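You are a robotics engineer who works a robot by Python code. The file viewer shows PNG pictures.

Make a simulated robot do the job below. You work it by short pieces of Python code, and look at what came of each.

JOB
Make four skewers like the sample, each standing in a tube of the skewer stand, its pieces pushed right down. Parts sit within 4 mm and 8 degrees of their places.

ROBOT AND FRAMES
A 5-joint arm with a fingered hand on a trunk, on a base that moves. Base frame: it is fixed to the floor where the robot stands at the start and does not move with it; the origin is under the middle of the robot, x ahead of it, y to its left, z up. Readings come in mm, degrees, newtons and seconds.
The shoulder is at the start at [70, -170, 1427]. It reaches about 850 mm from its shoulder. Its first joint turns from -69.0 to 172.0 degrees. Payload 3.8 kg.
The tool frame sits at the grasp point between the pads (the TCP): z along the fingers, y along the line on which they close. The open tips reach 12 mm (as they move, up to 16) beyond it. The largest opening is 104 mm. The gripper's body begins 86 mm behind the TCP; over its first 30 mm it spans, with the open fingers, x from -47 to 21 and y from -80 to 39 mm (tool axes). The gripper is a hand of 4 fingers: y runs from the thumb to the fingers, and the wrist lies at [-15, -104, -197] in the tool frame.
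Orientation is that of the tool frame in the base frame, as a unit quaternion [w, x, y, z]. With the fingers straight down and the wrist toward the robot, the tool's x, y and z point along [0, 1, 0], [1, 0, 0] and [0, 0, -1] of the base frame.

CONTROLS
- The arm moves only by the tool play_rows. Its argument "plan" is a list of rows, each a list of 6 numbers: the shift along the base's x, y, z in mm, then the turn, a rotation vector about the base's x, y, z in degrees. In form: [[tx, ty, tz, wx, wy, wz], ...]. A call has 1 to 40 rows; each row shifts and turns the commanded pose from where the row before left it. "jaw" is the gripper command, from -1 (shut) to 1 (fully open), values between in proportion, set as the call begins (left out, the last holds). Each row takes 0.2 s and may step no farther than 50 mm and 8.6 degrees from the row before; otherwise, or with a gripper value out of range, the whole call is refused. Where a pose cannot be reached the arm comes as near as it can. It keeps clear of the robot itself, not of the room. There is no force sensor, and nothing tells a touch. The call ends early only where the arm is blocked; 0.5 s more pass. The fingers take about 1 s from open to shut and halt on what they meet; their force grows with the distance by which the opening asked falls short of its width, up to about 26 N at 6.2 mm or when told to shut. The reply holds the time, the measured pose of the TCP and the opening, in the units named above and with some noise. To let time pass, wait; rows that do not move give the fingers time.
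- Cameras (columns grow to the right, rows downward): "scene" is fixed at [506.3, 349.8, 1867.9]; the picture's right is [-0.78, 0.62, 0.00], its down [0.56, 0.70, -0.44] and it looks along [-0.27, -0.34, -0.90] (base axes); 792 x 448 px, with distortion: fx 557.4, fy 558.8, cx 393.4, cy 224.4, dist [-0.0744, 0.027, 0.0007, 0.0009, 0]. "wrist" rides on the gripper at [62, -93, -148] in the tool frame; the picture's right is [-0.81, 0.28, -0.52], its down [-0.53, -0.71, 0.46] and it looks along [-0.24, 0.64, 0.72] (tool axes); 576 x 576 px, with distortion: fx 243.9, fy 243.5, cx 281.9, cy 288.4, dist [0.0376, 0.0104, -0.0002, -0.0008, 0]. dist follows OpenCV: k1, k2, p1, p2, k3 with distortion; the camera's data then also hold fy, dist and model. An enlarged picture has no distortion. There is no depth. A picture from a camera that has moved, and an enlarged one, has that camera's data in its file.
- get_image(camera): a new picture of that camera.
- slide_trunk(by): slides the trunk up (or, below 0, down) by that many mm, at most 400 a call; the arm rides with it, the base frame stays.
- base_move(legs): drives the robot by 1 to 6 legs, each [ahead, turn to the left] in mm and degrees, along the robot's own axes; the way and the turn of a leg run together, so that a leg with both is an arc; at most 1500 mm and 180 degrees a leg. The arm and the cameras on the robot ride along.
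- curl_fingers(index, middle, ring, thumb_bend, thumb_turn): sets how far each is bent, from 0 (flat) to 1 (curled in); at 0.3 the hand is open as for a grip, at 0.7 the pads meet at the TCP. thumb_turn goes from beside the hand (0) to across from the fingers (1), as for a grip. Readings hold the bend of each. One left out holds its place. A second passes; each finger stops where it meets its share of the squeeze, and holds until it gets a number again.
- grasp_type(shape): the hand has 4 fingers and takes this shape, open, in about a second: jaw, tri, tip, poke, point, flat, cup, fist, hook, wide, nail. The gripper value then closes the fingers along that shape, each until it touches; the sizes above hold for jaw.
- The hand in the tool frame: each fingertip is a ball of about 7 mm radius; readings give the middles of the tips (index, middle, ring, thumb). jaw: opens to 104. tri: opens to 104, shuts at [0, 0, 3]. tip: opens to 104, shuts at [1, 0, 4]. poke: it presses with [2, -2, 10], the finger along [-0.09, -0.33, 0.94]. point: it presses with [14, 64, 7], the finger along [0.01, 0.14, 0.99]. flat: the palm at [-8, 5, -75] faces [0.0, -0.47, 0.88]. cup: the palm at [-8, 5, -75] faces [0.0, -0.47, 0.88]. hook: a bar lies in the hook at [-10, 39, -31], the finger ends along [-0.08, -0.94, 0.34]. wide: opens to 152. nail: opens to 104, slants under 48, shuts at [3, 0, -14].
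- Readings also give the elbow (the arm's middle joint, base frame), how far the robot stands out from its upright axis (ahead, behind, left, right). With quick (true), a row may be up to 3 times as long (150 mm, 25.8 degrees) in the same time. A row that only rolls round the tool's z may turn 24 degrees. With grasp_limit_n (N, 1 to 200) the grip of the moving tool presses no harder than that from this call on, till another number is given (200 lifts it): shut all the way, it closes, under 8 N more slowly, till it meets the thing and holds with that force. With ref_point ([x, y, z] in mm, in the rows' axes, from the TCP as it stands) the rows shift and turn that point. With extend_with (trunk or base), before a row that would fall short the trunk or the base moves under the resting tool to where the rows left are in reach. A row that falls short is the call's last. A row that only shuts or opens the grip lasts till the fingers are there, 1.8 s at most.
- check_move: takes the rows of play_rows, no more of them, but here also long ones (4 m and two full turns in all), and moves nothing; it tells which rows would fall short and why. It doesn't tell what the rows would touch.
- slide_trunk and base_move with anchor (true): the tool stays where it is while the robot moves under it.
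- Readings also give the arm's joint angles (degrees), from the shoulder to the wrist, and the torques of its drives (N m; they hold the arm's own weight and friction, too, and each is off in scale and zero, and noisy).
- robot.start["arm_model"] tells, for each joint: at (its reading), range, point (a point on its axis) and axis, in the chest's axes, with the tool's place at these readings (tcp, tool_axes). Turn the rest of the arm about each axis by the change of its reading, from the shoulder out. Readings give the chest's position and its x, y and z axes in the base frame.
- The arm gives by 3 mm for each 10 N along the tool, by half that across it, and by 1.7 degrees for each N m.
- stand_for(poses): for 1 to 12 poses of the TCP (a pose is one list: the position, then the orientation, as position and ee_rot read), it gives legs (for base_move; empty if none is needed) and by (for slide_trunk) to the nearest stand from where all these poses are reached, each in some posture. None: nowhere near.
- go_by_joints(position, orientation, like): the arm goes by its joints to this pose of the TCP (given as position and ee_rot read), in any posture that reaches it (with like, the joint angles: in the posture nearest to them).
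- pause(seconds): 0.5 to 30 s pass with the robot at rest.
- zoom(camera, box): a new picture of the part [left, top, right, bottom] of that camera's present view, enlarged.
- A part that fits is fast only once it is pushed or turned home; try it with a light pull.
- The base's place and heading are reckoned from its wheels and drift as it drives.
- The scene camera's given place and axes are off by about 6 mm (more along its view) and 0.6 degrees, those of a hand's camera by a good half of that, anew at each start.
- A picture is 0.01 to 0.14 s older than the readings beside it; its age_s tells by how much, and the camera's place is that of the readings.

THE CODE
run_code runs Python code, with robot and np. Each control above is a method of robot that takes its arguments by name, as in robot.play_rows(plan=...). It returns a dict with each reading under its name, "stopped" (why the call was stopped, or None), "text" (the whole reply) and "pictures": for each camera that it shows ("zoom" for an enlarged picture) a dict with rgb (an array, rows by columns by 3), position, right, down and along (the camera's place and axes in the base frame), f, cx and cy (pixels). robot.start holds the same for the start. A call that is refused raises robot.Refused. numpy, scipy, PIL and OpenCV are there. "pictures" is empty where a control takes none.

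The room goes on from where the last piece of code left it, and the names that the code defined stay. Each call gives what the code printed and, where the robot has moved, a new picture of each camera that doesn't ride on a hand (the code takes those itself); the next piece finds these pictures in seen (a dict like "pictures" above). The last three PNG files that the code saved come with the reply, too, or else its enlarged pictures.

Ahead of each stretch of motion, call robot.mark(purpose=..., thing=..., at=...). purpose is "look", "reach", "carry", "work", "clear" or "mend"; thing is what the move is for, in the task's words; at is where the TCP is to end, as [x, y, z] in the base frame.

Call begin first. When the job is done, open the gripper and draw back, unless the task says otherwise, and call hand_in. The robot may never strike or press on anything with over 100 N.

Request:
begin()

```text
The code runs in /workdir/runs/start0.
time: 0.0
position: [427.4, -454.4, 1028.6]
ee_rot: [0.0, 0.708, 0.707, 0.0]
gripper_width: 103.5
shape: jaw
bend: [0.3, 0.3, 0.3, 0.3, 0.97]
fingertips: [[5.3, 57.9, 3.2], [-11.2, 58.4, 3.7], [-27.7, 59.0, 0.2], [0.5, -59.0, 1.8]]
joint angles: [-53.0, 105.0, 0.0, 101.8, 0.0, -11.8, 105.0]
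joint torques: [7.86, 7.79, 0.04, -0.43, 0.01, -0.29, 0.14]
elbow: [158.1, -499.4, 1456.1]
trunk travel left (down, up): [-880.0, 60.0]
robot x, y, heading: [1.8, 0.4, -0.0]
stands out: [503.0, 272.0, 309.0, 564.0]
chest position: [0.4, -0.6, 1427.2]
chest axes: [[1.0, 0.0, 0.0], [0.0, 1.0, 0.0003], [0.0, -0.0003, 1.0]]
at 0 s; pictures: scene
```

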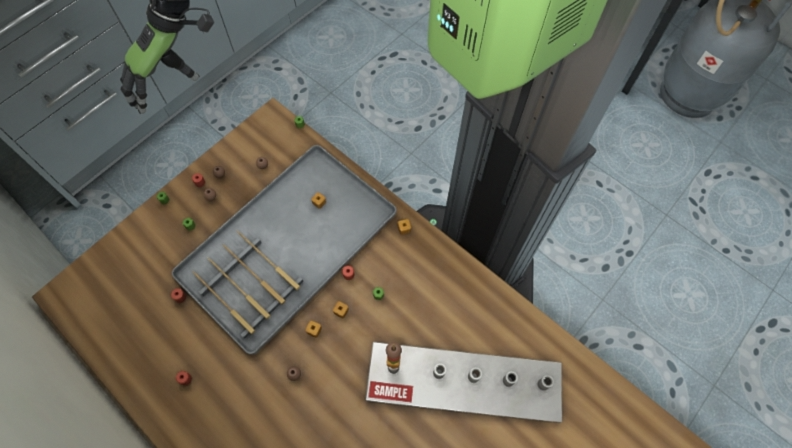

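```python
import json
print({k:v for k,v in robot.start.items() if k not in ('pictures','text')})
print({k:(v if k!='rgb' else v.shape) for k,v in robot.start['pictures']['scene'].items()})
from PIL import Image
def save(p,name):
    Image.fromarray(p['rgb']).save(name)
z1=robot.zoom(camera='scene',box=[360,325,440,405])['pictures']['zoom']
print({k:(v if k!='rgb' else v.shape) for k,v in z1.items()})
save(z1,'z1.png')
z2=robot.zoom(camera='scene',box=[160,210,320,360])['pictures']['zoom']
save(z2,'z2.png')
z3=robot.zoom(camera='scene',box=[420,330,570,420])['pictures']['zoom']
save(z3,'z3.png')
```

```text
{'stopped': None, 'time': 0.0, 'position': [427.4, -454.4, 1028.6], 'ee_rot': [0.0, 0.708, 0.707, 0.0], 'gripper_width': 103.5, 'shape': 'jaw', 'bend': [0.3, 0.3, 0.3, 0.3, 0.97], 'fingertips': [[5.3, 57.9, 3.2], [-11.2, 58.4, 3.7], [-27.7, 59.0, 0.2], [0.5, -59.0, 1.8]], 'joint angles': [-53.0, 105.0, 0.0, 101.8, 0.0, -11.8, 105.0], 'joint torques': [7.86, 7.79, 0.04, -0.43, 0.01, -0.29, 0.14], 'elbow': [158.1, -499.4, 1456.1], 'trunk travel left (down, up)': [-880.0, 60.0], 'robot x, y, heading': [1.8, 0.4, -0.0], 'stands out': [503.0, 272.0, 309.0, 564.0], 'chest position': [0.4, -0.6, 1427.2], 'chest axes': [[1.0, 0.0, 0.0], [0.0, 1.0, 0.0003], [0.0, -0.0003, 1.0]], 'arm_model': {'at': [-52.99, 104.98, 0.0, 101.83, 0.0, -11.82, 104.97], 'range': [[-66.0, 170.0], [-23.0, 147.0], [0.0, 0.0], [2.0, 144.0], [0.0, 0.0], [-115.0, 115.0], [-172.0, 172.0]], 'point': [[69.9, -100.0, 0.1], [69.9, -169.2, 0.1], [91.0, -267.6, 16.0], [157.9, -497.2, 29.3], [217.1, -507.3, -44.8], [322.5, -469.1, -201.6], [355.6, -469.1, -245.5]], 'axis': [[0.0, -1.0, 0.0003], [-0.6019, 0.0002, 0.7985], [0.0, 0.0, 0.0], [0.7714, 0.2586, 0.5814], [0.0, 0.0, 0.0], [0.7714, 0.2586, 0.5814], [0.6019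, -0.0001, -0.7986]], 'slides': [False, False, False, False, False, False, False], 'tcp': [427.0, -454.2, -398.8], 'tool_axes': [[-0.0002, 1.0, -0.0002], [1.0, 0.0002, 0.0001], [0.0001, -0.0002, -1.0]]}}
{'position': array([ 506.3,  349.8, 1867.9]), 'right': array([-0.7829,  0.6221,  0.    ]), 'down': array([ 0.559 ,  0.7035, -0.4389]), 'along': array([-0.273 , -0.3436, -0.8985]), 'f': 557.4, 'cx': 393.4, 'cy': 224.4, 'fy': 558.8, 'dist': array([-0.0744,  0.027 ,  0.0007,  0.0009,  0.    ]), 'model': 'radial', 'age_s': 0.104, 'rgb': (448, 792, 3)}
{'position': array([ 506.3,  349.8, 1867.9]), 'right': array([-0.7829,  0.6221,  0.    ]), 'down': array([ 0.559 ,  0.7035, -0.4389]), 'along': array([-0.273 , -0.3436, -0.8985]), 'f': 3079.0, 'cx': 359.5, 'cy': -555.4, 'age_s': 0.104, 'rgb': (447, 792, 3)}
at 0 s; pictures: z1.png, z2.png, z3.png
```

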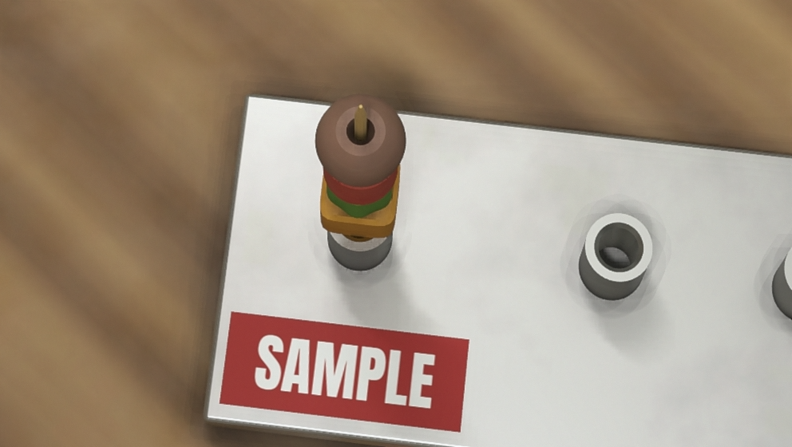

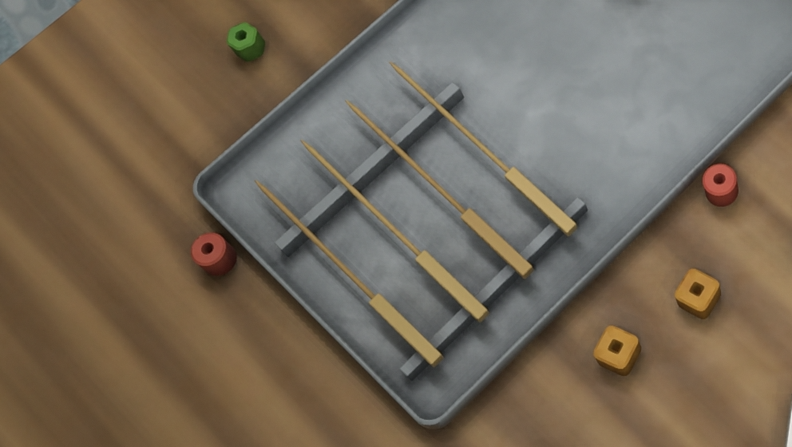

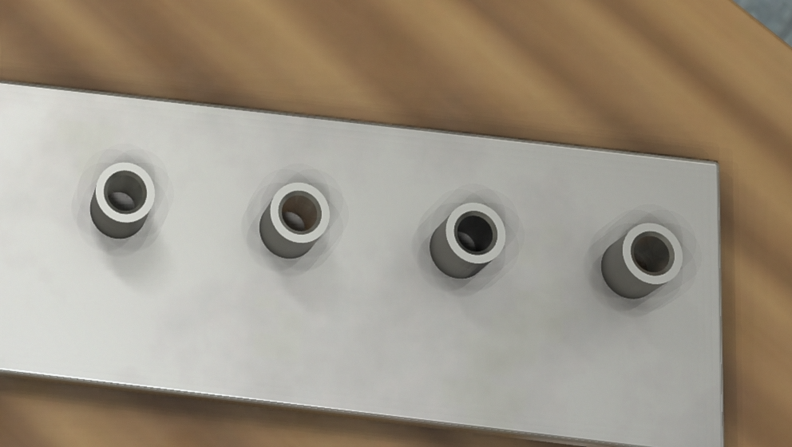

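```python
w=robot.get_image(camera='wrist')
print(w['text'])
p=w['pictures']['wrist']; print({k:(v if k!='rgb' else v.shape) for k,v in p.items()})
save(p,'w0.png'); W0=p
z4=robot.zoom(camera='scene',box=[150,140,280,240])['pictures']['zoom']
save(z4,'z4.png')
z5=robot.zoom(camera='scene',box=[290,255,420,345])['pictures']['zoom']
save(z5,'z5.png')
```

```text
taken
{'position': array([ 334.1, -391.9, 1175.3]), 'right': array([ 0.2752, -0.8115,  0.5154]), 'down': array([-0.7136, -0.5317, -0.4563]), 'along': array([ 0.6443, -0.2422, -0.7254]), 'f': 243.9, 'cx': 281.9, 'cy': 288.4, 'fy': 243.5, 'dist': array([ 0.0376,  0.0104, -0.0002, -0.0008,  0.    ]), 'model': 'radial', 'age_s': 0.052, 'rgb': (576, 576, 3)}
at 0 s; pictures: w0.png, z4.png, z5.png
```

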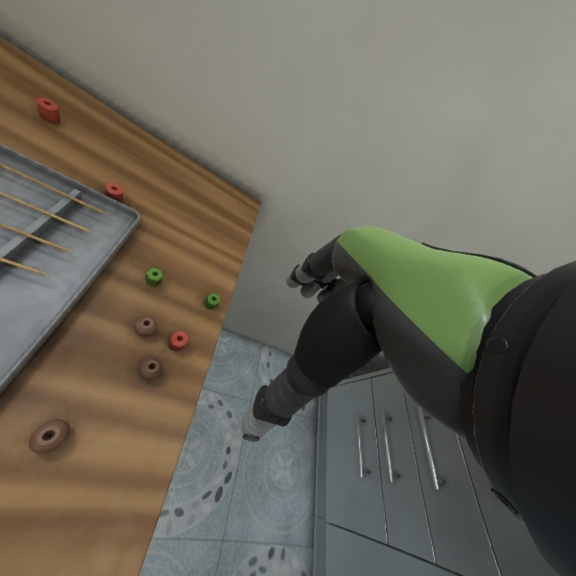

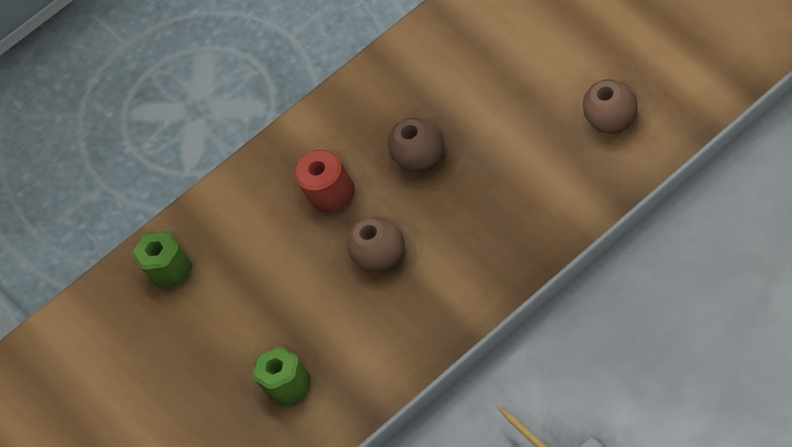

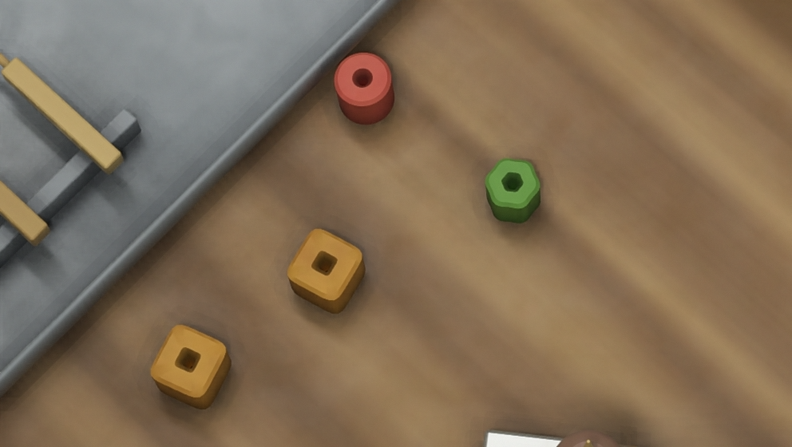

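```python
import cv2
from scipy.spatial.transform import Rotation as Rot
np.set_printoptions(precision=1,suppress=True,linewidth=160)
def camR(p): 
    R=np.array([p['right'],p['down'],p['along']],float).T
    u,s,vt=np.linalg.svd(R); return u@vt
def Kd(p):
    K=np.array([[p['f'],0,p['cx']],[0,p.get('fy',p['f']),p['cy']],[0,0,1.]])
    d=np.array(p.get('dist',np.zeros(5)),float); return K,d
def ray(p,uv):
    K,d=Kd(p)
    x=cv2.undistortPointsIter(np.array([[uv]],float),K,d,None,None,(3,50,1e-9))[0,0]
    v=camR(p)@np.array([x[0],x[1],1.]); return np.array(p['position'],float),v/np.linalg.norm(v)
def proj(p,X):
    K,d=Kd(p); X=np.atleast_2d(np.array(X,float))
    Xc=(X-p['position'])@camR(p)
    return cv2.projectPoints(Xc,np.zeros(3),np.zeros(3),K,d)[0][:,0].squeeze()
def onz(p,uv,z):
    o,v=ray(p,uv); return o+v*(z-o[2])/v[2]
def tri(*obs):
    A=np.zeros((3,3));b=np.zeros(3);rs=[]
    for p,uv in obs:
        o,v=ray(p,uv); M=np.eye(3)-np.outer(v,v);A+=M;b+=M@o;rs.append((o,M))
    X=np.linalg.solve(A,b); return X,[round(float(np.linalg.norm(M@(X-o))),1) for o,M in rs]
S0=robot.start['pictures']['scene']
for n,a,b in [('g1',(154,248),(213.5,299)),('g2',(274,366),(154.5,274)),('r',(316.5,168),(179.5,340)),('b1',(368,232),(147,324.5)),('b2',(409,131),(151.5,368)),('b3',(605,93),(48.5,435.5))]:
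    print(n,tri((z4,a),(W0,b)))
print('corner',tri((S0,(33,297)),(W0,(261,203))))
for a,b in [((257,181),(104,212)),((302,140),(87,231)),((348,101),(70,251)),((391,63),(46,274))]:
    print(tri((z2,a),(W0,b)))
wz=robot.zoom(camera='wrist',box=[120,255,230,390])['pictures']['zoom']; save(wz,'wz.png')
wz2=robot.zoom(camera='wrist',box=[0,150,150,300])['pictures']['zoom']; save(wz2,'wz2.png')
wz3=robot.zoom(camera='wrist',box=[220,220,420,460])['pictures']['zoom']; save(wz3,'wz3.png')
```

```text
g1 (array([ 538.9, -407.1,  837.3]), [0.9, 0.9])
g2 (array([ 526. , -318.4,  834.5]), [0.3, 0.3])
r (array([ 456.9, -397. ,  839.9]), [0.4, 0.4])
b1 (array([ 455.9, -352.8,  837. ]), [1.2, 1.2])
b2 (array([ 411.9, -387.4,  840.5]), [1.4, 1.4])
b3 (array([ 327.4, -347.6,  838.7]), [4.0, 4.0])
corner (array([ 864.3, -385.7,  805.2]), [2.0, 2.0])
(array([ 571.9, -214.4,  835. ]), [0.6, 0.6])
(array([ 532.6, -221.9,  834.1]), [0.1, 0.1])
(array([ 494.7, -228.9,  833.6]), [2.1, 2.1])
(array([ 456.3, -234.8,  834.4]), [2.1, 2.1])
at 0 s; pictures: wz.png, wz2.png, wz3.png
```

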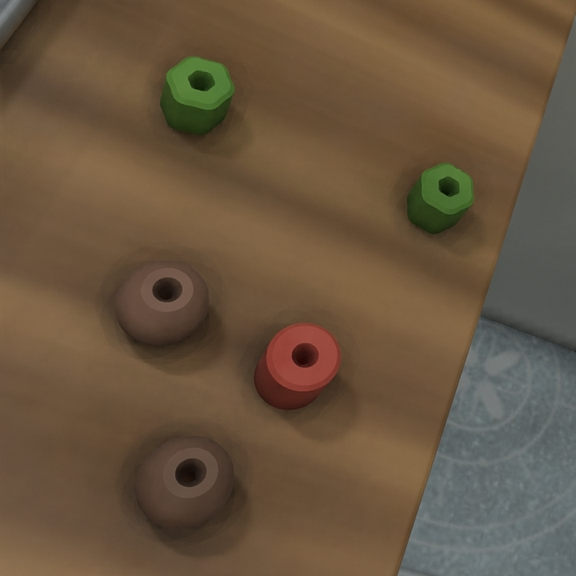

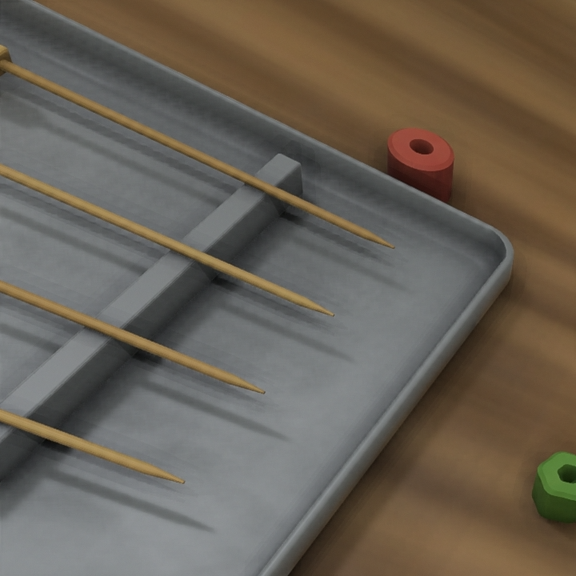

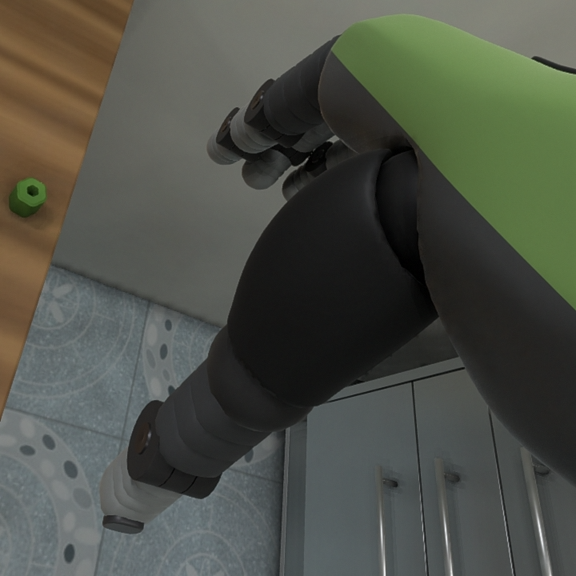

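```python
def zs(cx,cy,w=132,cam='scene'):
    h=w*448/792 if cam=='scene' else w
    W,H=(792,448) if cam=='scene' else (576,576)
    l=min(max(cx-w/2,0),W-w); t=min(max(cy-h/2,0),H-h)
    return robot.zoom(camera=cam,box=[float(l),float(t),float(l+w),float(t+h)])['pictures']['zoom']
def up(p,name,box=None,s=2,grid=50):
    im=p['rgb']
    if box is None: box=[0,0,im.shape[1],im.shape[0]]
    l,t,r,b=[int(x) for x in box]
    im=cv2.resize(im[t:b,l:r],None,fx=s,fy=s,interpolation=cv2.INTER_CUBIC).copy()
    if grid:
        for x in range((l//grid+1)*grid,r,grid):
            X=int((x-l+.5)*s); cv2.line(im,(X,0),(X,8),(255,255,0),1); cv2.putText(im,str(x),(X-12,20),0,.4,(255,255,0),1)
        for y in range((t//grid+1)*grid,b,grid):
            Y=int((y-t+.5)*s); cv2.line(im,(0,Y),(8,Y),(255,255,0),1); cv2.putText(im,str(y),(10,Y+4),0,.4,(255,255,0),1)
    Image.fromarray(im).save(name)
za=zs(394,360,66); save(za,'za.png')
zb=zs(268,300,132); save(zb,'zb.png')
zc=zs(360,205,132); save(zc,'zc.png')
print(za['f'],zb['f'])
```

```text
6589.1 3289.0
at 0 s; pictures: za.png, zb.png, zc.png
```

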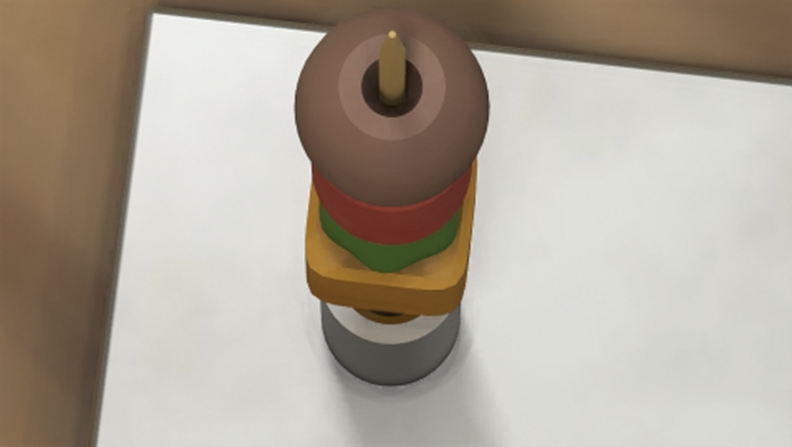

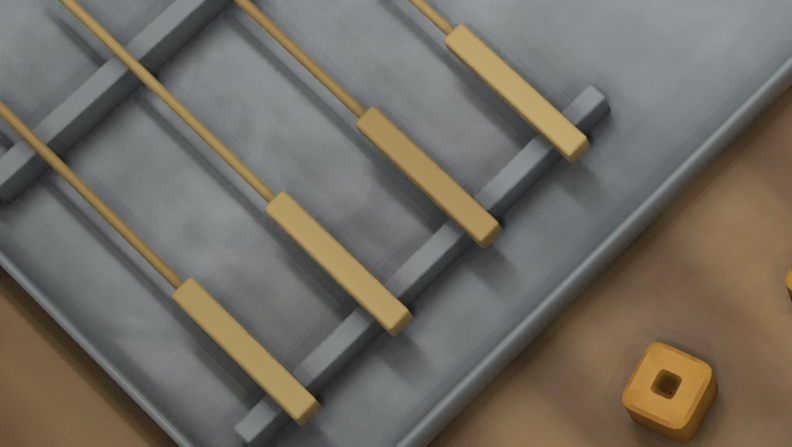

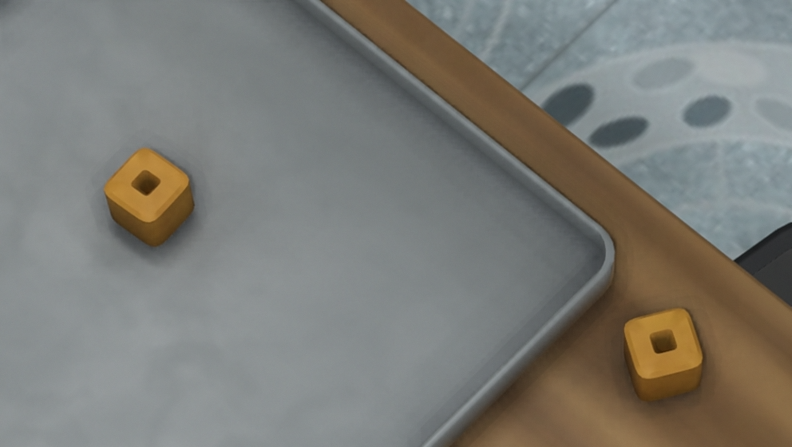

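```python
ZT=812
print('skewers: tip, handle end, shoulder')
tips=[(257,181),(302,140),(348,101),(391,63)]
ends=[(308,409),(400,321),(490,234),(577,147)]
shs=[(183,286),(275,199),(366,115),(455,32)]
for t,e,s in zip(tips,ends,shs):
    T=onz(z2,t,834);E=onz(zb,e,839);S=onz(zb,s,839)
    print(T,S,E,np.linalg.norm(T-E).round(1),np.linalg.norm(S-E).round(1),np.degrees(np.arctan2(*(T-E)[[1,0]])).round(1))
print('handle w',np.linalg.norm(onz(zb,(174,295),839)-onz(zb,(191,278),839)))
print('rail near',onz(zb,(243,424),829),onz(zb,(597,92),829))
print('rail far',onz(z2,(279,243),832),onz(z2,(457,88),832))
for c in [(195,183),(428,424)]: print('tray',onz(z2,c,825))
print('tray',onz(zc,(612,255),825),onz(S0,(317,146),825))
print('table',onz(S0,(272,98),ZT),onz(S0,(33,297),ZT),onz(S0,(705,447),ZT),onz(S0,(153,447),ZT))
print('stand',[onz(S0,c,820) for c in [(373,342),(562,362),(562,421),(366,400)]])
for c,b in [((125,188),(119,211)),((300,208),(289,230)),((475,229),(459,250)),((652,250),(629,271))]:
    B=onz(z3,b,820); o,v=ray(z3,c)
    # height at which the top is above the base centre
    t=((B-o)[:2]@v[:2])/(v[:2]@v[:2]); print('tube',B,o+t*v)
print('tube dia',np.linalg.norm(onz(z3,(446,229),855)-onz(z3,(505,229),855)),np.linalg.norm(onz(z3,(455,229),855)-onz(z3,(495,229),855)))
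B=onz(za,(390,318),820); print('sample base',B)
for n,c in [('tip',(392,34)),('balltop',(392,86)),('ballc',(392,106))]:
    o,v=ray(za,c); t=((B-o)[:2]@v[:2])/(v[:2]@v[:2]); print(n,o+t*v)
P={'g1':(z4,(154,248)),'g2':(z4,(274,366)),'r1':(z4,(316.5,168)),'b1':(z4,(368,232)),'b2':(z4,(409,131)),'b3':(z4,(605,93)),
'r2':(z2,(208,247)),'r3':(z5,(362,77)),'g3':(z5,(512,181)),'o1':(z5,(324,262)),'o2':(z5,(187,359)),'o3':(zc,(146,182)),'o4':(zc,(664,341)),
'g4':(S0,(298.5,120)),'r4':(S0,(183,376)),'b4':(S0,(293,372))}
for k,(p,uv) in P.items(): print(k,onz(p,uv,837))
print('red dia',np.linalg.norm(onz(z5,(335,77),837)-onz(z5,(391,77),837)),'hole',np.linalg.norm(onz(z5,(352,77),837)-onz(z5,(372,77),837)))
print('green',np.linalg.norm(onz(z5,(486,181),837)-onz(z5,(539,181),837)))
print('ball',np.linalg.norm(onz(za,(295,106),970)-onz(za,(489,106),970)), 'rod',np.linalg.norm(onz(za,(379,80),985)-onz(za,(405,80),985)),'hole',np.linalg.norm(onz(za,(362,80),985)-onz(za,(422,80),985)))
```

```text
skewers: tip, handle end, shoulder
[ 571.5 -214.5  834. ] [551.4 -92.7 839. ] [541.4 -33.1 839. ] 184.0 60.5 -80.6
[ 532.5 -221.8  834. ] [512.5 -99.4 839. ] [502.8 -39.2 839. ] 185.1 61.0 -80.8
[ 492.9 -227.5  834. ] [ 473.4 -105.6  839. ] [464.  -45.6 839. ] 184.3 60.7 -81.0
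[ 454.4 -234.   834. ] [ 434.1 -112.   839. ] [424.9 -52.8 839. ] 183.7 59.9 -80.8
handle w 7.425009937742863
rail near [560.7 -45.6 829. ] [407.9 -68.7 829. ]
rail far [ 582.  -167.7  832. ] [ 428.5 -190.1  832. ]
tray [ 605.8 -244.4  825. ]
tray [569.  -6. 825.]
tray [164.5 -71.8 825. ] [ 202.1 -308.6  825. ]
table [ 204.  -497.5  812. ] [ 863.3 -383.2  812. ] [ 22.4 646.  812. ] [801.2  24.7 812. ]
stand [array([372.8, 119.3, 820. ]), array([118.2, 371.9, 820. ]), array([194.8, 447.2, 820. ]), array([448.4, 196.4, 820. ])]
tube [312.8 242.2 820. ] [313.3 241.4 861.1]
tube [266.7 287.9 820. ] [267.  286.8 858.5]
tube [221.2 333.6 820. ] [221.3 332.4 856.5]
tube [176.2 379.3 820. ] [176.1 378.2 857.6]
tube dia 21.738434337998207 14.737921630385074
sample base [372.8 182.  820. ]
tip [ 372.6  182.1 1001.6]
balltop [372.6 182.1 972.8]
ballc [372.6 182.1 961.2]
g1 [ 539.6 -408.1  837. ]
g2 [ 525.7 -316.6  837. ]
r1 [ 456.4 -398.9  837. ]
b1 [ 454.9 -352.   837. ]
b2 [ 410.4 -389.2  837. ]
b3 [ 323.2 -348.   837. ]
r2 [ 619.7 -191.9  837. ]
r3 [326.8 -21.1 837. ]
g3 [306.6  50.9 837. ]
o1 [383.9  31.6 837. ]
o2 [447.5  30.1 837. ]
o3 [ 278.8 -191.7  837. ]
o4 [175.2 -29.7 837. ]
g4 [ 198.1 -385.8  837. ]
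r4 [689.6 -43.1 837. ]
b4 [524.4  76.2 837. ]
red dia 22.410481088535054 hole 8.003743298414706
green 20.840631847685675
ball 26.498421143027553 rod 3.498079610920198 hole 8.072491409815802
at 0 s; pictures: none, as the robot has not moved
```

```python
from scipy.optimize import least_squares
AM=robot.start['arm_model']
AT=np.array(AM['at']);PT=np.array(AM['point']);AX=np.array(AM['axis']);RG=np.array(AM['range'])
JI=[0,1,3,5,6]
R0=np.array(AM['tool_axes']).T; T0=np.array(AM['tcp'])
def rodr(a,t):
    a=a/np.linalg.norm(a);K=np.array([[0,-a[2],a[1]],[a[2],0,-a[0]],[-a[1],a[0],0]]);return np.eye(3)+np.sin(t)*K+(1-np.cos(t))*K@K
def Rz(d): return rodr(np.array([0,0,1.]),np.radians(d))
def fk(q5,h=1427.2,base=(0.4,-0.6,0),full=False):
    R=np.eye(3);t=np.zeros(3);pts=[]
    for j,q in zip(JI,q5):
        pts.append(R@PT[j]+t)
        Rj=rodr(AX[j],np.radians(q-AT[j])); tj=PT[j]-Rj@PT[j]
        t=R@tj+t;R=R@Rj
    B=Rz(base[2]);o=np.array([base[0],base[1],h])
    if full: return B@(R@T0+t)+o,B@R@R0,[B@p+o for p in pts]
    return B@(R@T0+t)+o,B@R@R0
def ori(phi,beta,gam=0):
    # y_tool heading phi; beta>0 lifts the +x (index) side
    b=np.radians(beta)
    R=np.array([[0,np.cos(b),np.sin(b)],[1,0,0],[0,np.sin(b),-np.cos(b)]]).T
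    return Rz(phi)@R@rodr(np.array([1.,0,0]),np.radians(gam))
LO=np.r_[RG[JI,0],547.];HI=np.r_[RG[JI,1],1487.]
def ik(p,R,base=(0.4,-0.6,0),seeds=None,n=12):
    rng=np.random.default_rng(0);out=[]
    if seeds is None: seeds=[rng.uniform(LO,HI)*np.r_[np.ones(5),0]+np.r_[np.zeros(5),rng.uniform(1100,1480)] for _ in range(n)]
    def f(x):
        P,Q=fk(x[:5],x[5],base); return np.r_[P-p,Rot.from_matrix(Q@R.T).as_rotvec()*300]
    for s in seeds:
        r=least_squares(f,np.clip(s,LO+.01,HI-.01),bounds=(LO,HI),x_scale=[1,1,1,1,1,5],max_nfev=60)
        if r.cost<0.5 and not any(np.abs(r.x-o).max()<1 for o in out): out.append(r.x)
    return out
print(fk(AT[JI],full=True))
print(fk([0,0,0,0,0],full=True))
import time;t=time.time()
for a in (0,20,35):
    print('pick',a,ik(np.array([490,-95,835.]),ori(9,a)))
print(time.time()-t)
print(robot.check_move(plan=[[0,300,-100,0,0,0]])['text'])
```

```text
(array([ 427.4, -454.8, 1028.4]), array([[-0.,  1.,  0.],
       [ 1.,  0., -0.],
       [-0.,  0., -1.]]), [array([  70.3, -100.6, 1427.3]), array([  70.3, -169.8, 1427.3]), array([ 158.3, -497.8, 1456.5]), array([ 322.9, -469.7, 1225.6]), array([ 356. , -469.7, 1181.7])])
(array([  35.2, -155.1,  584. ]), array([[-0. ,  0.8, -0.6],
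       [ 1. , -0. , -0. ],
       [-0. , -0.6, -0.8]]), [array([  70.3, -100.6, 1427.3]), array([  70.3, -169.8, 1427.3]), array([ 100. , -169.9, 1087.8]), array([  70.4, -170. ,  804.3]), array([  70.4, -170. ,  749.4])])
pick 0 [array([   1.1,   -6.6,   88. ,  -52.5,  -11.1, 1403. ])]
pick 20 []
pick 35 []
2.2664897441864014
would fall short: row 1 (row 1: the arm can't take that pose from this posture; short by 312.0 mm and 0.0 degrees; another posture of the arm reaches the last pose; with extend_with the robot looks for a place from which the rows are in reach)
fingertips at the last pose, as now bent (base frame): [[485.0, -148.0, 925.0], [486.0, -165.0, 924.0], [486.0, -182.0, 928.0], [368.0, -154.0, 926.0]]
at 0 s; pictures: scene
```

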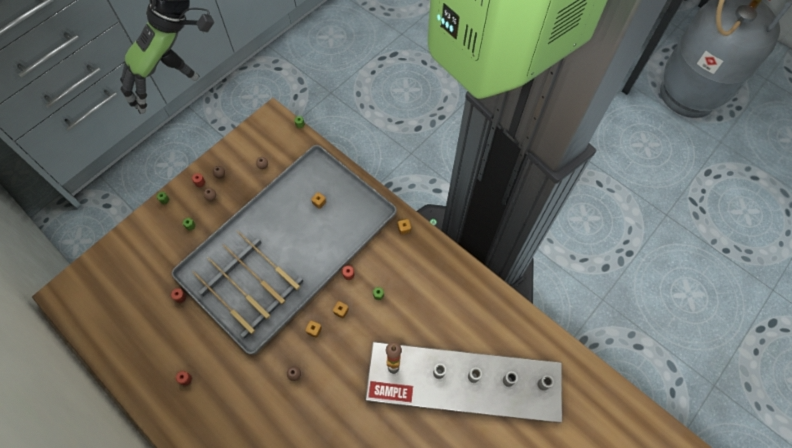

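```python
z=robot.zoom(camera='scene',box=[380,60,680,330])['pictures']['zoom']; save(z,'zr.png'); ZR=z
z=robot.zoom(camera='scene',box=[100,0,240,120])['pictures']['zoom']; save(z,'zh.png'); ZH=z
print(proj(S0,[[0,0,0],[0,0,812],[0,0,1427],[427.4,-454.4,1028.6]]))
print([m for m in dir(robot) if not m.startswith('_')])
```

```text
[[444.8 308.1]
 [475.8 194.1]
 [542.4 -55.6]
 [165.   98.3]]
['Refused', 'start']
at 0 s; pictures: zr.png, zh.png
```

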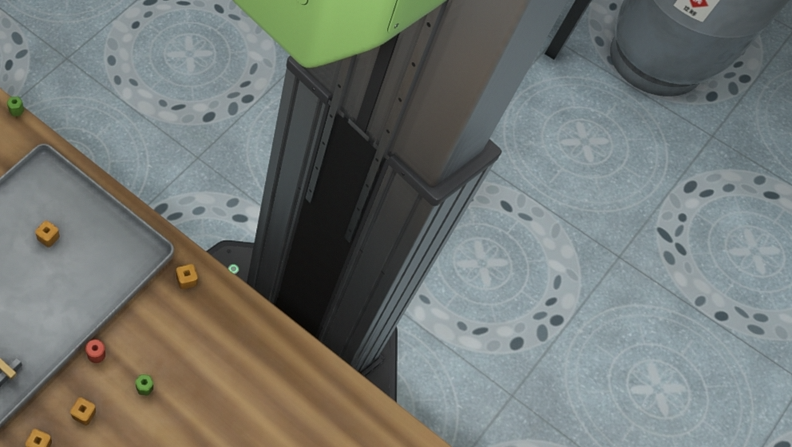

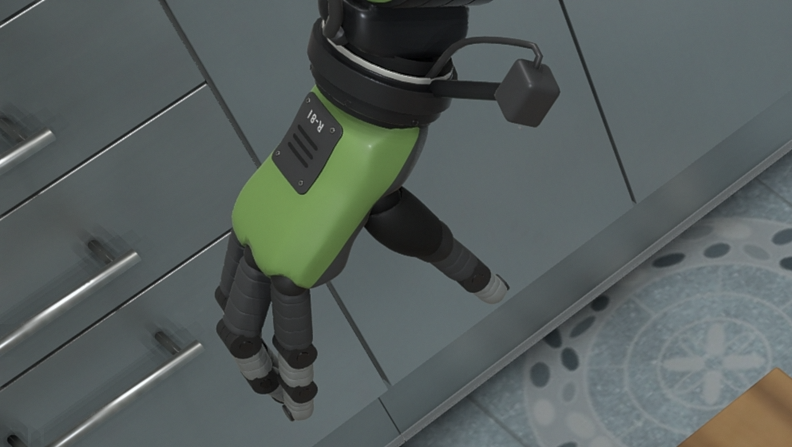

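```python
P0,Q0,pts0=fk([0,0,0,0,0],h=0,base=(0,0,0),full=True)
SH=pts0[1].copy(); EL0=pts0[2]-SH; WR0=pts0[3]-SH
WT=Q0.T@(pts0[3]-P0); AT_=Q0.T@np.array([0,0,-1.])
print(SH,EL0,WR0,WT,AT_*100)
# signs of the axes at zero
def axes_at_zero():
    R=np.eye(3);o=[]
    for j in JI:
        o.append(R@AX[j]);R=R@rodr(AX[j],np.radians(-AT[j]))
    return np.array(o)
print(axes_at_zero()*100)
u=np.array([EL0[0],EL0[2]]);fv=np.array([WR0[0]-EL0[0],WR0[2]-EL0[2]])
L1=np.linalg.norm(u);L2=np.linalg.norm(fv)
a1=np.arctan2(u[0],-u[1]);a2=np.arctan2(fv[0],-fv[1])
def ika(p,R,base=(0.4,-0.6,0),hs=np.arange(950,1488,3.),marg=0):
    B=Rz(base[2]); W=B.T@(p+R@WT-np.array([base[0],base[1],0])); Rb=B.T@R; a=Rb@AT_
    def sol(h,br):
        r=np.stack([W[0]-SH[0]+0*h,W[1]-SH[1]+0*h,W[2]-h],1); d2=(r**2).sum(1)
        with np.errstate(invalid='ignore'):
            q4=np.arccos((d2-L1**2-L2**2)/(2*L1*L2))+a1-a2
            rx=u[0]+L2*np.sin(a2+q4); rz=u[1]-L2*np.cos(a2+q4)
            q2=np.arcsin(r[:,1]/rz)
        if br: q2=np.pi-q2
        q1=np.arctan2(r[:,0],-r[:,2])-np.arctan2(rx,-rz*np.cos(q2)); q1=(q1+np.pi/2)%(2*np.pi)-np.pi/2
        # elbow axis (+y at zero), turned by q2 about -x, then by q1 about -y
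        ey=np.cos(q2);ez=-np.sin(q2)
        e=np.stack([-ez*np.sin(q1),ey,ez*np.cos(q1)],1)
        return q1,q2,q4,e@a
    out=[]
    for br in (0,1):
        q1,q2,q4,g=sol(hs,br)
        for i in np.nonzero(g[:-1]*g[1:]<=0)[0]:
            h=hs[i]+(hs[i+1]-hs[i])*g[i]/(g[i]-g[i+1]+1e-12)
            a_,b_,c_,_=[v[0] for v in sol(np.array([h]),br)]
            F=rodr(np.array([0,-1.,0]),a_)@rodr(np.array([-1.,0,0]),b_)@rodr(np.array([0,-1.,0]),c_)
            al=F.T@a; q6=np.arctan2(al[0],-al[2])
            G=(F@rodr(np.array([0,-1.,0]),q6)).T@Rb@Q0.T
            q7=-np.arctan2(G[1,0],G[0,0])
            x=np.r_[np.degrees([a_,b_,c_,q6,q7]),h]
            if np.all(x[:5]>=LO[:5]+marg) and np.all(x[:5]<=HI[:5]-marg): out.append(x)
    return out
s=ika(np.array([490,-95,835.]),ori(9,0));print(s,fk(s[0][:5],s[0][5]))
def scan(p,beta,base=(0.4,-0.6,0),phis=range(-60,181,10)):
    for ph in phis:
        for s in ika(np.array(p,float),ori(ph,beta),base): print('  phi',ph,s)
for b in (0,30,-35,-60):
    print('skewer pos beta',b);scan([490,-95,835],b)
    print('tube2 beta',b);scan([267,287,900],b)
```

```text
[  69.9 -169.2    0.1] [  29.7   -0.1 -339.6] [   0.1   -0.2 -623. ] [ -14.9 -104.5 -197.2] [ 0.  60.2 79.9]
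[[   0. -100.    0.]
 [-100.   -0.    0.]
 [   0. -100.    0.]
 [   0. -100.    0.]
 [  -0.   -0. -100.]]
[array([   1. ,   -6.6,   88.2,  -52.8,  -11.1, 1401.8])] (array([490. , -95.1, 835.1]), array([[-0.2,  1. , -0. ],
       [ 1. ,  0.2, -0. ],
       [-0. , -0. , -1. ]]))
skewer pos beta 0
  phi 10 [   0.9   -7.4   98.5  -63.1  -12.3 1351.2]
tube2 beta 0
skewer pos beta 30
  phi -30 [  -2.5   -3.9   73.7  -25.1   38.4 1457.2]
tube2 beta 30
skewer pos beta -35
  phi 50 [  -3.8  -15.4  119.9  -68.7  -69.9 1239.9]
tube2 beta -35
skewer pos beta -60
tube2 beta -60
at 0 s; pictures: none, as the robot has not moved
```

```python
def scanH(p,R,hd=range(-60,121,5),xy=(0.4,-0.6)):
    for th in hd:
        for s in ika(np.array(p,float),R,(xy[0],xy[1],th)): print('   head',th,s)
for a in (15,25,35):
  for p in ([550,-85,835],[433,-104,835]):
    print('pick',a,p);scanH(p,ori(9,a))
def scanP(p,beta,hd=range(-60,121,10),xy=(0.4,-0.6)):
    for th in hd:
        o=[]
        for ph in range(th-120,th+121,2):
            for s in ika(np.array(p,float),ori(ph,beta),(xy[0],xy[1],th),hs=np.arange(1000,1488,8.),marg=2): o.append((ph,s))
        if o: print('   head',th,'phi',o[0][0],o[0][1],'..',o[-1][0],o[-1][1],len(o))
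for b in (-65,-35,30):
    for p in ([313,242,890],[176,379,890]):
        print('place',b,p);scanP(p,b)
```

```text
pick 15 [550, -85, 835]
   head 20 [ -45.5  136.1  124.1  -26.7  154.2 1118.2]
   head 25 [ -49.2  124.1  123.1  -30.8  145.8 1159.5]
   head 30 [ -51.   111.6  121.3  -32.7  137.1 1194.6]
   head 35 [ -51.4   98.4  118.4  -32.9  127.9 1229.5]
   head 40 [ -50.1   84.2  113.8  -31.5  117.5 1268.8]
   head 45 [ -47.8   70.2  106.5  -27.9  107.2 1316.5]
   head 50 [ -42.9   55.7   94.4  -21.2   95.9 1379.3]
   head 55 [ -34.1   42.    73.7   -9.3   84.6 1461.4]
pick 15 [433, -104, 835]
   head 20 [ -48.6  113.   143.1  -47.6  131.  1155.4]
   head 30 [ -50.2   75.6  133.6  -45.   101.2 1244. ]
   head 35 [ -47.6   55.3  121.9  -37.3   84.6 1315.3]
   head 40 [ -40.8   36.9  100.5  -23.3   69.6 1418.4]
pick 25 [550, -85, 835]
   head 15 [ -30.1  138.5  122.7   -8.4  161.6 1013.1]
   head 20 [ -39.   124.8  122.8  -17.5  150.1 1092.3]
   head 25 [ -43.4  111.8  120.9  -21.   140.2 1146.3]
   head 30 [ -45.8   98.9  117.6  -21.8  130.7 1193.1]
   head 35 [ -45.6   85.   112.7  -20.5  120.4 1239.4]
   head 40 [ -46.    73.8  106.1  -17.3  112.8 1286.6]
   head 45 [ -44.1   62.3   97.   -12.2  104.8 1338.1]
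   head 50 [ -40.6   51.9   84.8   -5.    97.7 1393.7]
   head 55 [ -35.1   43.1   68.6    4.5   91.9 1451. ]
pick 25 [433, -104, 835]
   head 10 [ -33.9  128.6  142.9  -28.1  147.8 1064.6]
   head 15 [ -42.1  112.4  140.9  -33.7  133.8 1123.6]
   head 20 [ -46.7   96.6  137.1  -34.6  121.  1173.3]
   head 25 [ -48.6   80.5  131.5  -32.2  108.4 1222.8]
   head 30 [ -49.2   66.1  123.6  -27.3   97.7 1276. ]
   head 35 [ -48.1   53.5  113.2  -20.4   88.9 1333.3]
   head 40 [ -45.1   42.8  100.   -11.7   81.8 1395.3]
   head 45 [ -39.7   34.    82.5   -0.8   76.3 1462.4]
pick 35 [550, -85, 835]
   head 15 [-24.  130.4 120.5   0.5 162.5 974.7]
   head 20 [ -34.5  114.9  120.4   -8.7  147.9 1074.8]
   head 25 [ -39.5  101.5  117.3  -11.   137.  1139.7]
   head 35 [ -43.3   77.5  106.2   -7.5  119.3 1246. ]
   head 40 [ -43.    67.1   98.2   -3.1  112.2 1295.9]
   head 45 [ -41.5   57.8   88.4    2.8  106.3 1345.3]
   head 50 [ -38.5   49.7   76.3   10.   101.4 1394.1]
   head 55 [ -34.    42.9   61.4   18.9   97.6 1440.2]
   head 60 [ -28.1   37.8   43.4   29.6   94.9 1478.1]
pick 35 [433, -104, 835]
   head 10 [ -33.6  114.9  139.1  -19.6  141.7 1068.8]
   head 15 [ -41.4   99.3  135.4  -22.   127.7 1134. ]
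   head 25 [ -47.9   72.7  123.4  -16.7  107.  1239.3]
   head 30 [ -48.7   61.9  115.3  -11.4   99.7 1288.4]
   head 35 [ -48.    52.5  105.9   -5.1   93.9 1337. ]
   head 40 [ -45.9   44.3   94.6    2.2   89.3 1386.4]
   head 45 [ -42.1   37.1   80.8   10.8   85.6 1437.2]
place -65 [313, 242, 890]
   head 50 phi 98 [ -26.   -18.7   86.6   10.   -92.1 1451.9] .. 98 [ -26.   -18.7   86.6   10.   -92.1 1451.9] 1
   head 60 phi 104 [ -37.5  -18.7  120.4  -11.8  -90.  1329.4] .. 108 [ -31.7  -10.1   98.5    3.6  -83.5 1425.9] 3
   head 70 phi 122 [ -41.8    4.4  118.1   -6.   -70.9 1355.2] .. 180 [ -52.1   78.   124.6   21.5  -34.8 1233.7] 28
   head 80 phi 134 [ -36.8   11.9   86.5   20.9  -64.2 1475.9] .. 198 [ -59.3   81.1  109.5   42.4  -42.  1272.3] 33
   head 90 phi 150 [ -43.6   21.9   84.7   30.5  -57.6 1465.4] .. 200 [ -63.8   71.1  100.4   48.8  -48.  1313.8] 26
   head 100 phi 164 [ -47.2   26.9   75.3   44.3  -55.2 1470.9] .. 194 [ -63.8   54.7   91.    51.8  -51.8 1361.1] 16
   head 110 phi 176 [ -49.5   28.5   64.6   57.7  -55.1 1472.7] .. 196 [ -63.8   45.7   79.8   60.3  -54.7 1388.2] 11
   head 120 phi 186 [ -50.7   27.7   52.8   70.6  -56.1 1470.4] .. 200 [ -63.6   38.8   68.2   70.   -57.1 1403.2] 8
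place -65 [176, 379, 890]
   head 80 phi 128 [ -26.6  -17.2   96.2    1.   -90.6 1417. ] .. 128 [ -26.6  -17.2   96.2    1.   -90.6 1417. ] 1
   head 90 phi 136 [ -35.6  -14.4  136.6  -30.3  -86.7 1251.3] .. 192 [ -40.8   78.7  138.4    0.2  -23.  1165.7] 5
   head 100 phi 152 [ -32.6    7.4   92.3   10.7  -67.7 1455.2] .. 218 [ -51.2   85.   115.6   35.3  -33.  1232.5] 32
   head 110 phi 166 [ -37.3   17.5   86.8   21.4  -59.6 1467.2] .. 230 [ -58.2   82.2  102.9   49.8  -41.1 1274.3] 32
   head 120 phi 180 [ -41.    24.3   77.4   35.4  -55.1 1479.5] .. 234 [ -63.9   74.8   93.8   57.1  -47.6 1309.6] 28
place -35 [313, 242, 890]
   head 50 phi 94 [ -23.   -16.1  102.   -30.7  -69.  1456.5] .. 94 [ -23.   -16.1  102.   -30.7  -69.  1456.5] 1
   head 60 phi 100 [ -28.1   -9.2  128.5  -51.5  -60.1 1349.4] .. 180 [ -21.8  127.3  137.    23.6   28.2 1065.2] 7
   head 70 phi 106 [ -33.7    7.6  134.6  -51.8  -41.  1333.5] .. 190 [ -52.8  113.1  125.6   19.    -1.9 1233.7] 11
   head 80 phi 116 [ -37.4   15.6  107.3  -20.9  -32.9 1464.7] .. 198 [ -63.9  103.8  115.7   24.4  -14.6 1302.1] 32
   head 90 phi 130 [ -45.1   26.1  103.4   -8.7  -25.1 1473.1] .. 174 [ -63.9   71.7  114.4   11.   -16.1 1364. ] 23
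   head 100 phi 148 [ -53.1   34.9   97.1    7.1  -22.3 1476. ] .. 170 [ -63.9   55.2  104.4   15.5  -20.8 1414.7] 12
   head 110 phi 166 [ -59.9   39.7   89.4   22.9  -24.3 1474.1] .. 172 [ -63.3   44.7   92.1   24.7  -24.6 1455.3] 4
   head 120 phi 14 [ -32.4   27.3   98.3 -107.6   99.9 1474.4] .. 178 [ -63.4   38.2   80.2   35.4  -27.9 1478.5] 5
place -35 [176, 379, 890]
   head 80 phi 124 [ -21.9  -15.1  116.8  -46.7  -68.  1383.5] .. 130 [ -14.4  -20.3  141.7  -80.4  -75.7 1240. ] 4
   head 90 phi 128 [ -25.3   -2.1  115.8  -41.4  -51.8 1406.7] .. 210 [ -32.8  123.6  130.8   23.4   18.5 1120.8] 13
   head 100 phi 134 [ -32.3   16.   134.7  -53.7  -31.4 1325.8] .. 220 [ -54.5  111.9  119.2   24.7   -3.9 1248.2] 16
   head 110 phi 146 [ -38.6   22.7  109.5  -22.   -25.8 1447.9] .. 212 [ -62.4   92.8  114.5   18.7  -10.5 1320.3] 27
   head 120 phi 162 [ -46.5   32.7  101.9   -5.2  -19.9 1467. ] .. 204 [ -63.7   72.1  108.1   17.2  -15.6 1374.4] 22
place 30 [313, 242, 890]
   head 40 phi 16 [ -20.4  -16.7   98.1  -32.7   21.9 1458.3] .. 16 [ -20.4  -16.7   98.1  -32.7   21.9 1458.3] 1
   head 50 phi 22 [ -23.8  -11.6  129.8  -60.2   29.1 1323.1] .. 24 [ -19.4  -12.9  140.6  -75.7   26.8 1258.9] 2
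   head 60 phi 78 [ -33.1  120.6  141.1  -10.   130.8 1120.8] .. 98 [ -19.7  129.9  131.8   21.6  131.4 1036.9] 11
   head 70 phi 32 [ -36.7   24.1  135.2  -53.1   70.8 1319.4] .. 146 [ -32.3  136.4  115.1   55.4   97.7 1062.5] 34
   head 80 phi 44 [ -40.3   26.5  107.9  -21.8   72.  1444.3] .. 168 [ -63.6  136.4  104.6   48.6   68.9 1236.8] 51
   head 90 phi 58 [ -45.5   33.6   98.    -5.9   76.4 1470. ] .. 108 [ -61.7   81.   107.    17.8   82.7 1346.8] 25
   head 100 phi 74 [ -50.8   38.9   89.     9.8   77.2 1479.6] .. 106 [ -63.9   66.9   98.1   21.9   77.9 1392.5] 17
   head 110 phi 90 [ -55.7   41.7   80.4   24.4   75.1 1479.7] .. 106 [ -63.6   54.4   87.2   28.8   73.9 1431.3] 9
   head 120 phi 104 [ -59.7   41.5   72.2   37.    71.4 1475.7] .. 110 [ -63.2   45.9   75.8   38.    70.4 1455.9] 4
place 30 [176, 379, 890]
   head 70 phi 46 [ -18.7  -15.7  109.   -45.3   23.  1403. ] .. 52 [ -13.7  -20.9  132.8  -75.7   15.1 1267.5] 4
   head 80 phi 50 [ -19.1   -6.1  133.2  -68.1   35.8 1294. ] .. 50 [ -19.1   -6.1  133.2  -68.1   35.8 1294. ] 1
   head 90 phi 52 [ -26.    10.3  133.2  -61.3   56.7 1313.6] .. 134 [ -19.3  130.4  123.2   34.8  127.7 1018.8] 22
   head 100 phi 58 [ -36.2   37.7  141.8  -61.8   87.  1274.1] .. 190 [ -38.2  142.7  106.5   67.    85.1 1064.9] 46
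   head 110 phi 72 [ -37.8   27.9  100.2  -17.1   74.7 1467.9] .. 184 [ -64.   126.   100.4   47.8   73.3 1253.5] 45
   head 120 phi 88 [ -45.2   37.2   93.8   -1.9   79.9 1473. ] .. 136 [ -61.5   80.   101.2   22.6   83.3 1355. ] 25
at 0 s; pictures: none, as the robot has not moved
```

```python
robot.mark(purpose='reach',thing='skewer',at=[433,-104,835])
r=robot.grasp_type(shape='tip');print(r['text'])
z=robot.zoom(camera='scene',box=[100,0,240,120])['pictures']['zoom']; save(z,'zh.png'); ZH2=z
W1=robot.get_image(camera='wrist')['pictures']['wrist']; up(W1,'w1.png',s=1.5)
print(robot.get_image(camera='wrist').keys())
```

```text
time: 0.9
position: [427.3, -454.4, 1028.6]
ee_rot: [0.0, 0.708, 0.707, 0.0]
gripper_width: 103.0
shape: tip
bend: [0.31, 0.9, 0.92, 0.3, 0.97]
fingertips: [[1.5, 57.2, 2.8], [-8.9, -3.2, -43.3], [-25.0, -7.5, -49.3], [0.5, -59.0, 1.8]]
joint angles: [-53.0, 105.0, 0.0, 101.8, 0.0, -11.8, 105.0]
joint torques: [8.1, 7.63, 0.06, -0.36, 0.03, -0.26, 0.16]
elbow: [158.1, -499.4, 1456.1]
trunk travel left (down, up): [-880.0, 60.0]
robot x, y, heading: [1.8, 0.4, -0.0]
stands out: [494.0, 272.0, 309.0, 564.0]
chest position: [0.3, -0.6, 1427.2]
chest axes: [[1.0, 0.0, 0.0], [0.0, 1.0, 0.0003], [0.0, -0.0003, 1.0]]
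dict_keys(['stopped', 'text', 'taken', 'pictures'])
at 1 s; pictures: scene, zh.png, w1.png
```

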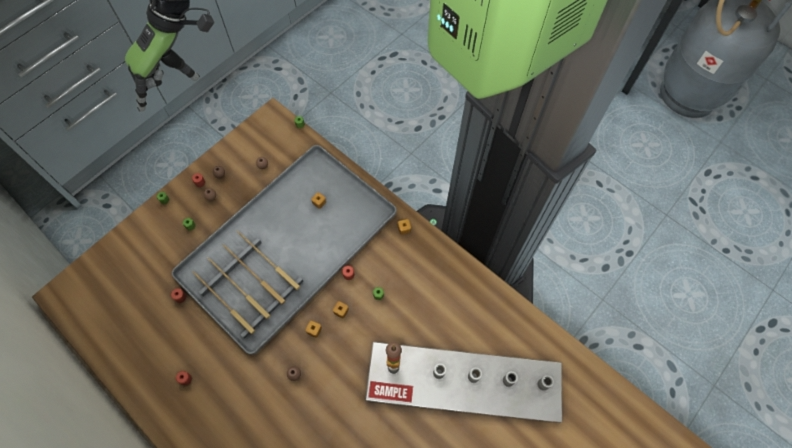

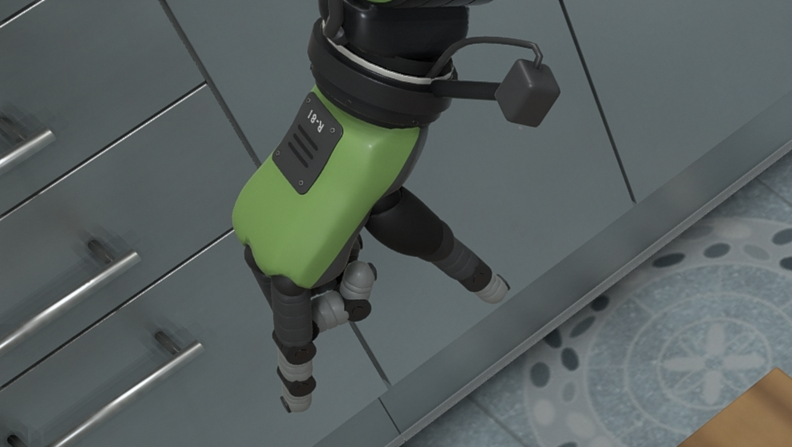

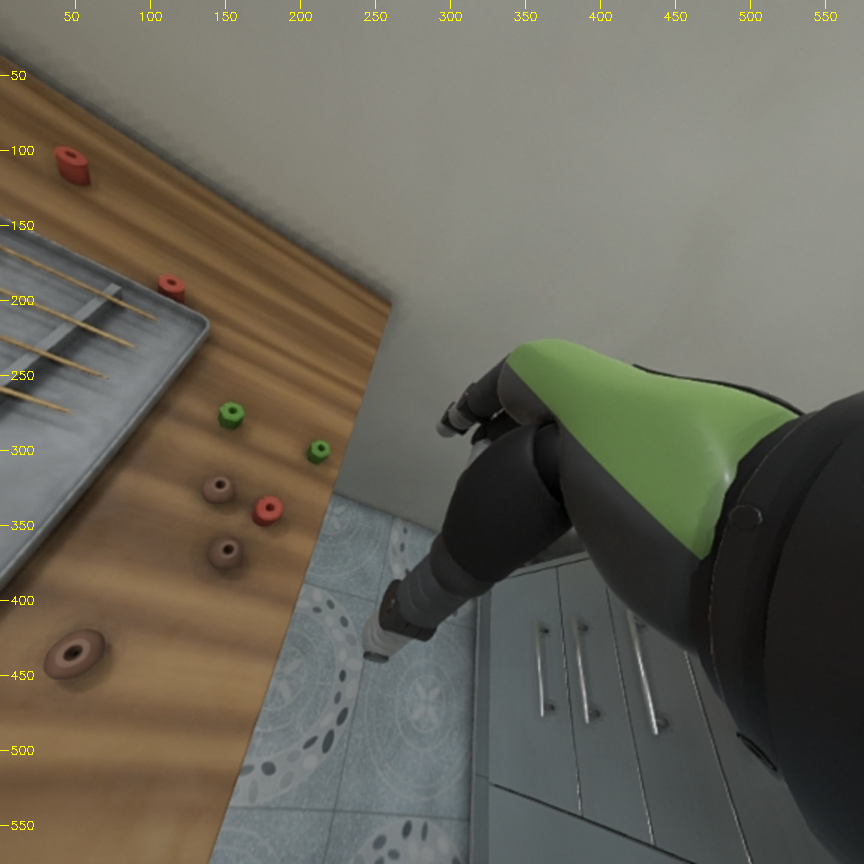

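```python
for dz in (-30,-60,-90,-120,-150,30,60,90):
    print(dz,robot.check_move(plan=[[0,0,dz,0,0,0]])['text'].split('\n')[0])
for dr in (3,6,10,15,-3,-6,-10,-15):
    print('rot',dr,ika(np.array([427.4,-454.4,1028.6]),ori(dr,0),hs=np.arange(950,1600,3.)),robot.check_move(plan=[[0,0,0,0,0,dr]])['text'].split('\n')[0])
print(robot.check_move(plan=[[0,0,-10,0,0,0]]).keys())
def quat(R):
    q=Rot.from_matrix(R).as_quat(); return [float(q[3]),float(q[0]),float(q[1]),float(q[2])]
def rotm(q): return Rot.from_quat([q[1],q[2],q[3],q[0]]).as_matrix()
print(robot.stand_for(poses=[[433,-104,835]+quat(ori(9,25))])['text'])
print(robot.stand_for(poses=[[176,379,880]+quat(ori(160,-65))])['text'])
```

```text
-30 would fall short: row 1 (row 1: the arm can't take that pose from this posture; short by 29.0 mm and 0.0 degrees; no clear posture reaches the last pose from here; with extend_with the robot looks for a place from which the rows are in reach)
-60 would fall short: row 1 (row 1: the arm can't take that pose from this posture; short by 59.0 mm and 0.0 degrees; no clear posture reaches the last pose from here; with extend_with the robot looks for a place from which the rows are in reach)
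-90 would fall short: row 1 (row 1: the arm can't take that pose from this posture; short by 89.0 mm and 0.0 degrees; no clear posture reaches the last pose from here; with extend_with the robot looks for a place from which the rows are in reach)
-120 would fall short: row 1 (row 1: the arm can't take that pose from this posture; short by 119.0 mm and 0.0 degrees; no clear posture reaches the last pose from here; it does with the base -200.0 mm ahead and 0.0 to the left and the trunk moved by -300.0; it does with the tool turned by [-30.0, 0.0, 0.0] degrees about the base axes; with extend_with the robot looks for a place from which the rows are in reach)
-150 would fall short: row 1 (row 1: the arm can't take that pose from this posture; short by 149.0 mm and 0.0 degrees; the last pose is in reach with the trunk moved by -150.0 mm; with extend_with the robot looks for a place from which the rows are in reach)
30 would fall short: row 1 (row 1: the arm can't take that pose from this posture; short by 30.0 mm and 0.0 degrees; no clear posture reaches the last pose from here; it does with the base -200.0 mm ahead and 0.0 to the left and the trunk moved by -150.0; it does with the tool turned by [21.0, 21.0, 0.0] degrees about the base axes; with extend_with the robot looks for a place from which the rows are in reach)
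60 would fall short: row 1 (row 1: the arm can't take that pose from this posture; short by 60.0 mm and 0.0 degrees; no clear posture reaches the last pose from here; with extend_with the robot looks for a place from which the rows are in reach)
90 would fall short: row 1 (row 1: the arm can't take that pose from this posture; short by 90.0 mm and 0.0 degrees; no clear posture reaches the last pose from here; with extend_with the robot looks for a place from which the rows are in reach)
rot 3 [array([ -52.6,  104.6,  100.9,   -9. ,  102.2, 1426.7])] every row is in reach
rot 6 [array([ -52.2,  104.3,   99.8,   -6.1,   99.5, 1425.7])] every row is in reach
rot 10 [array([ -51.9,  104.1,   98.4,   -2.2,   96.2, 1424. ])] every row is in reach
rot 15 [array([ -51.7,  104.2,   96.6,    2.7,   92.3, 1421.3])] would fall short: row 1 (row 1: the arm can't take that pose from this posture; short by 2.0 mm and 8.0 degrees; no clear posture reaches the last pose from here; it does with the tool turned by [4.0, -14.0, 0.0] degrees about the base axes; with extend_with the robot looks for a place from which the rows are in reach)
rot -3 [array([ -53.5,  105.6,  102.9,  -14.7,  108.1, 1428.3])] every row is in reach
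rot -6 [array([ -54.2,  106.5,  103.8,  -17.5,  111.3, 1429.1])] every row is in reach
rot -10 [array([ -55.4,  107.9,  104.9,  -21.2,  116. , 1430.3])] every row is in reach
rot -15 [array([ -57.3,  110.3,  106. ,  -25.5,  122.6, 1432.6])] would fall short: row 1 (row 1: the arm can't take that pose from this posture; short by 2.0 mm and 4.0 degrees; no clear posture reaches the last pose from here; it does with the tool turned by [-4.0, -14.0, 0.0] degrees about the base axes; with extend_with the robot looks for a place from which the rows are in reach)
dict_keys(['stopped', 'text', 'would fall short', 'fingertips at the last pose, as now bent (base frame)', 'pictures'])
legs: [[0.0, -90.0], [-75.0, 0.0], [0.0, 90.0]]
by: -400.0
legs: None
by: None
at 1 s; pictures: scene
```

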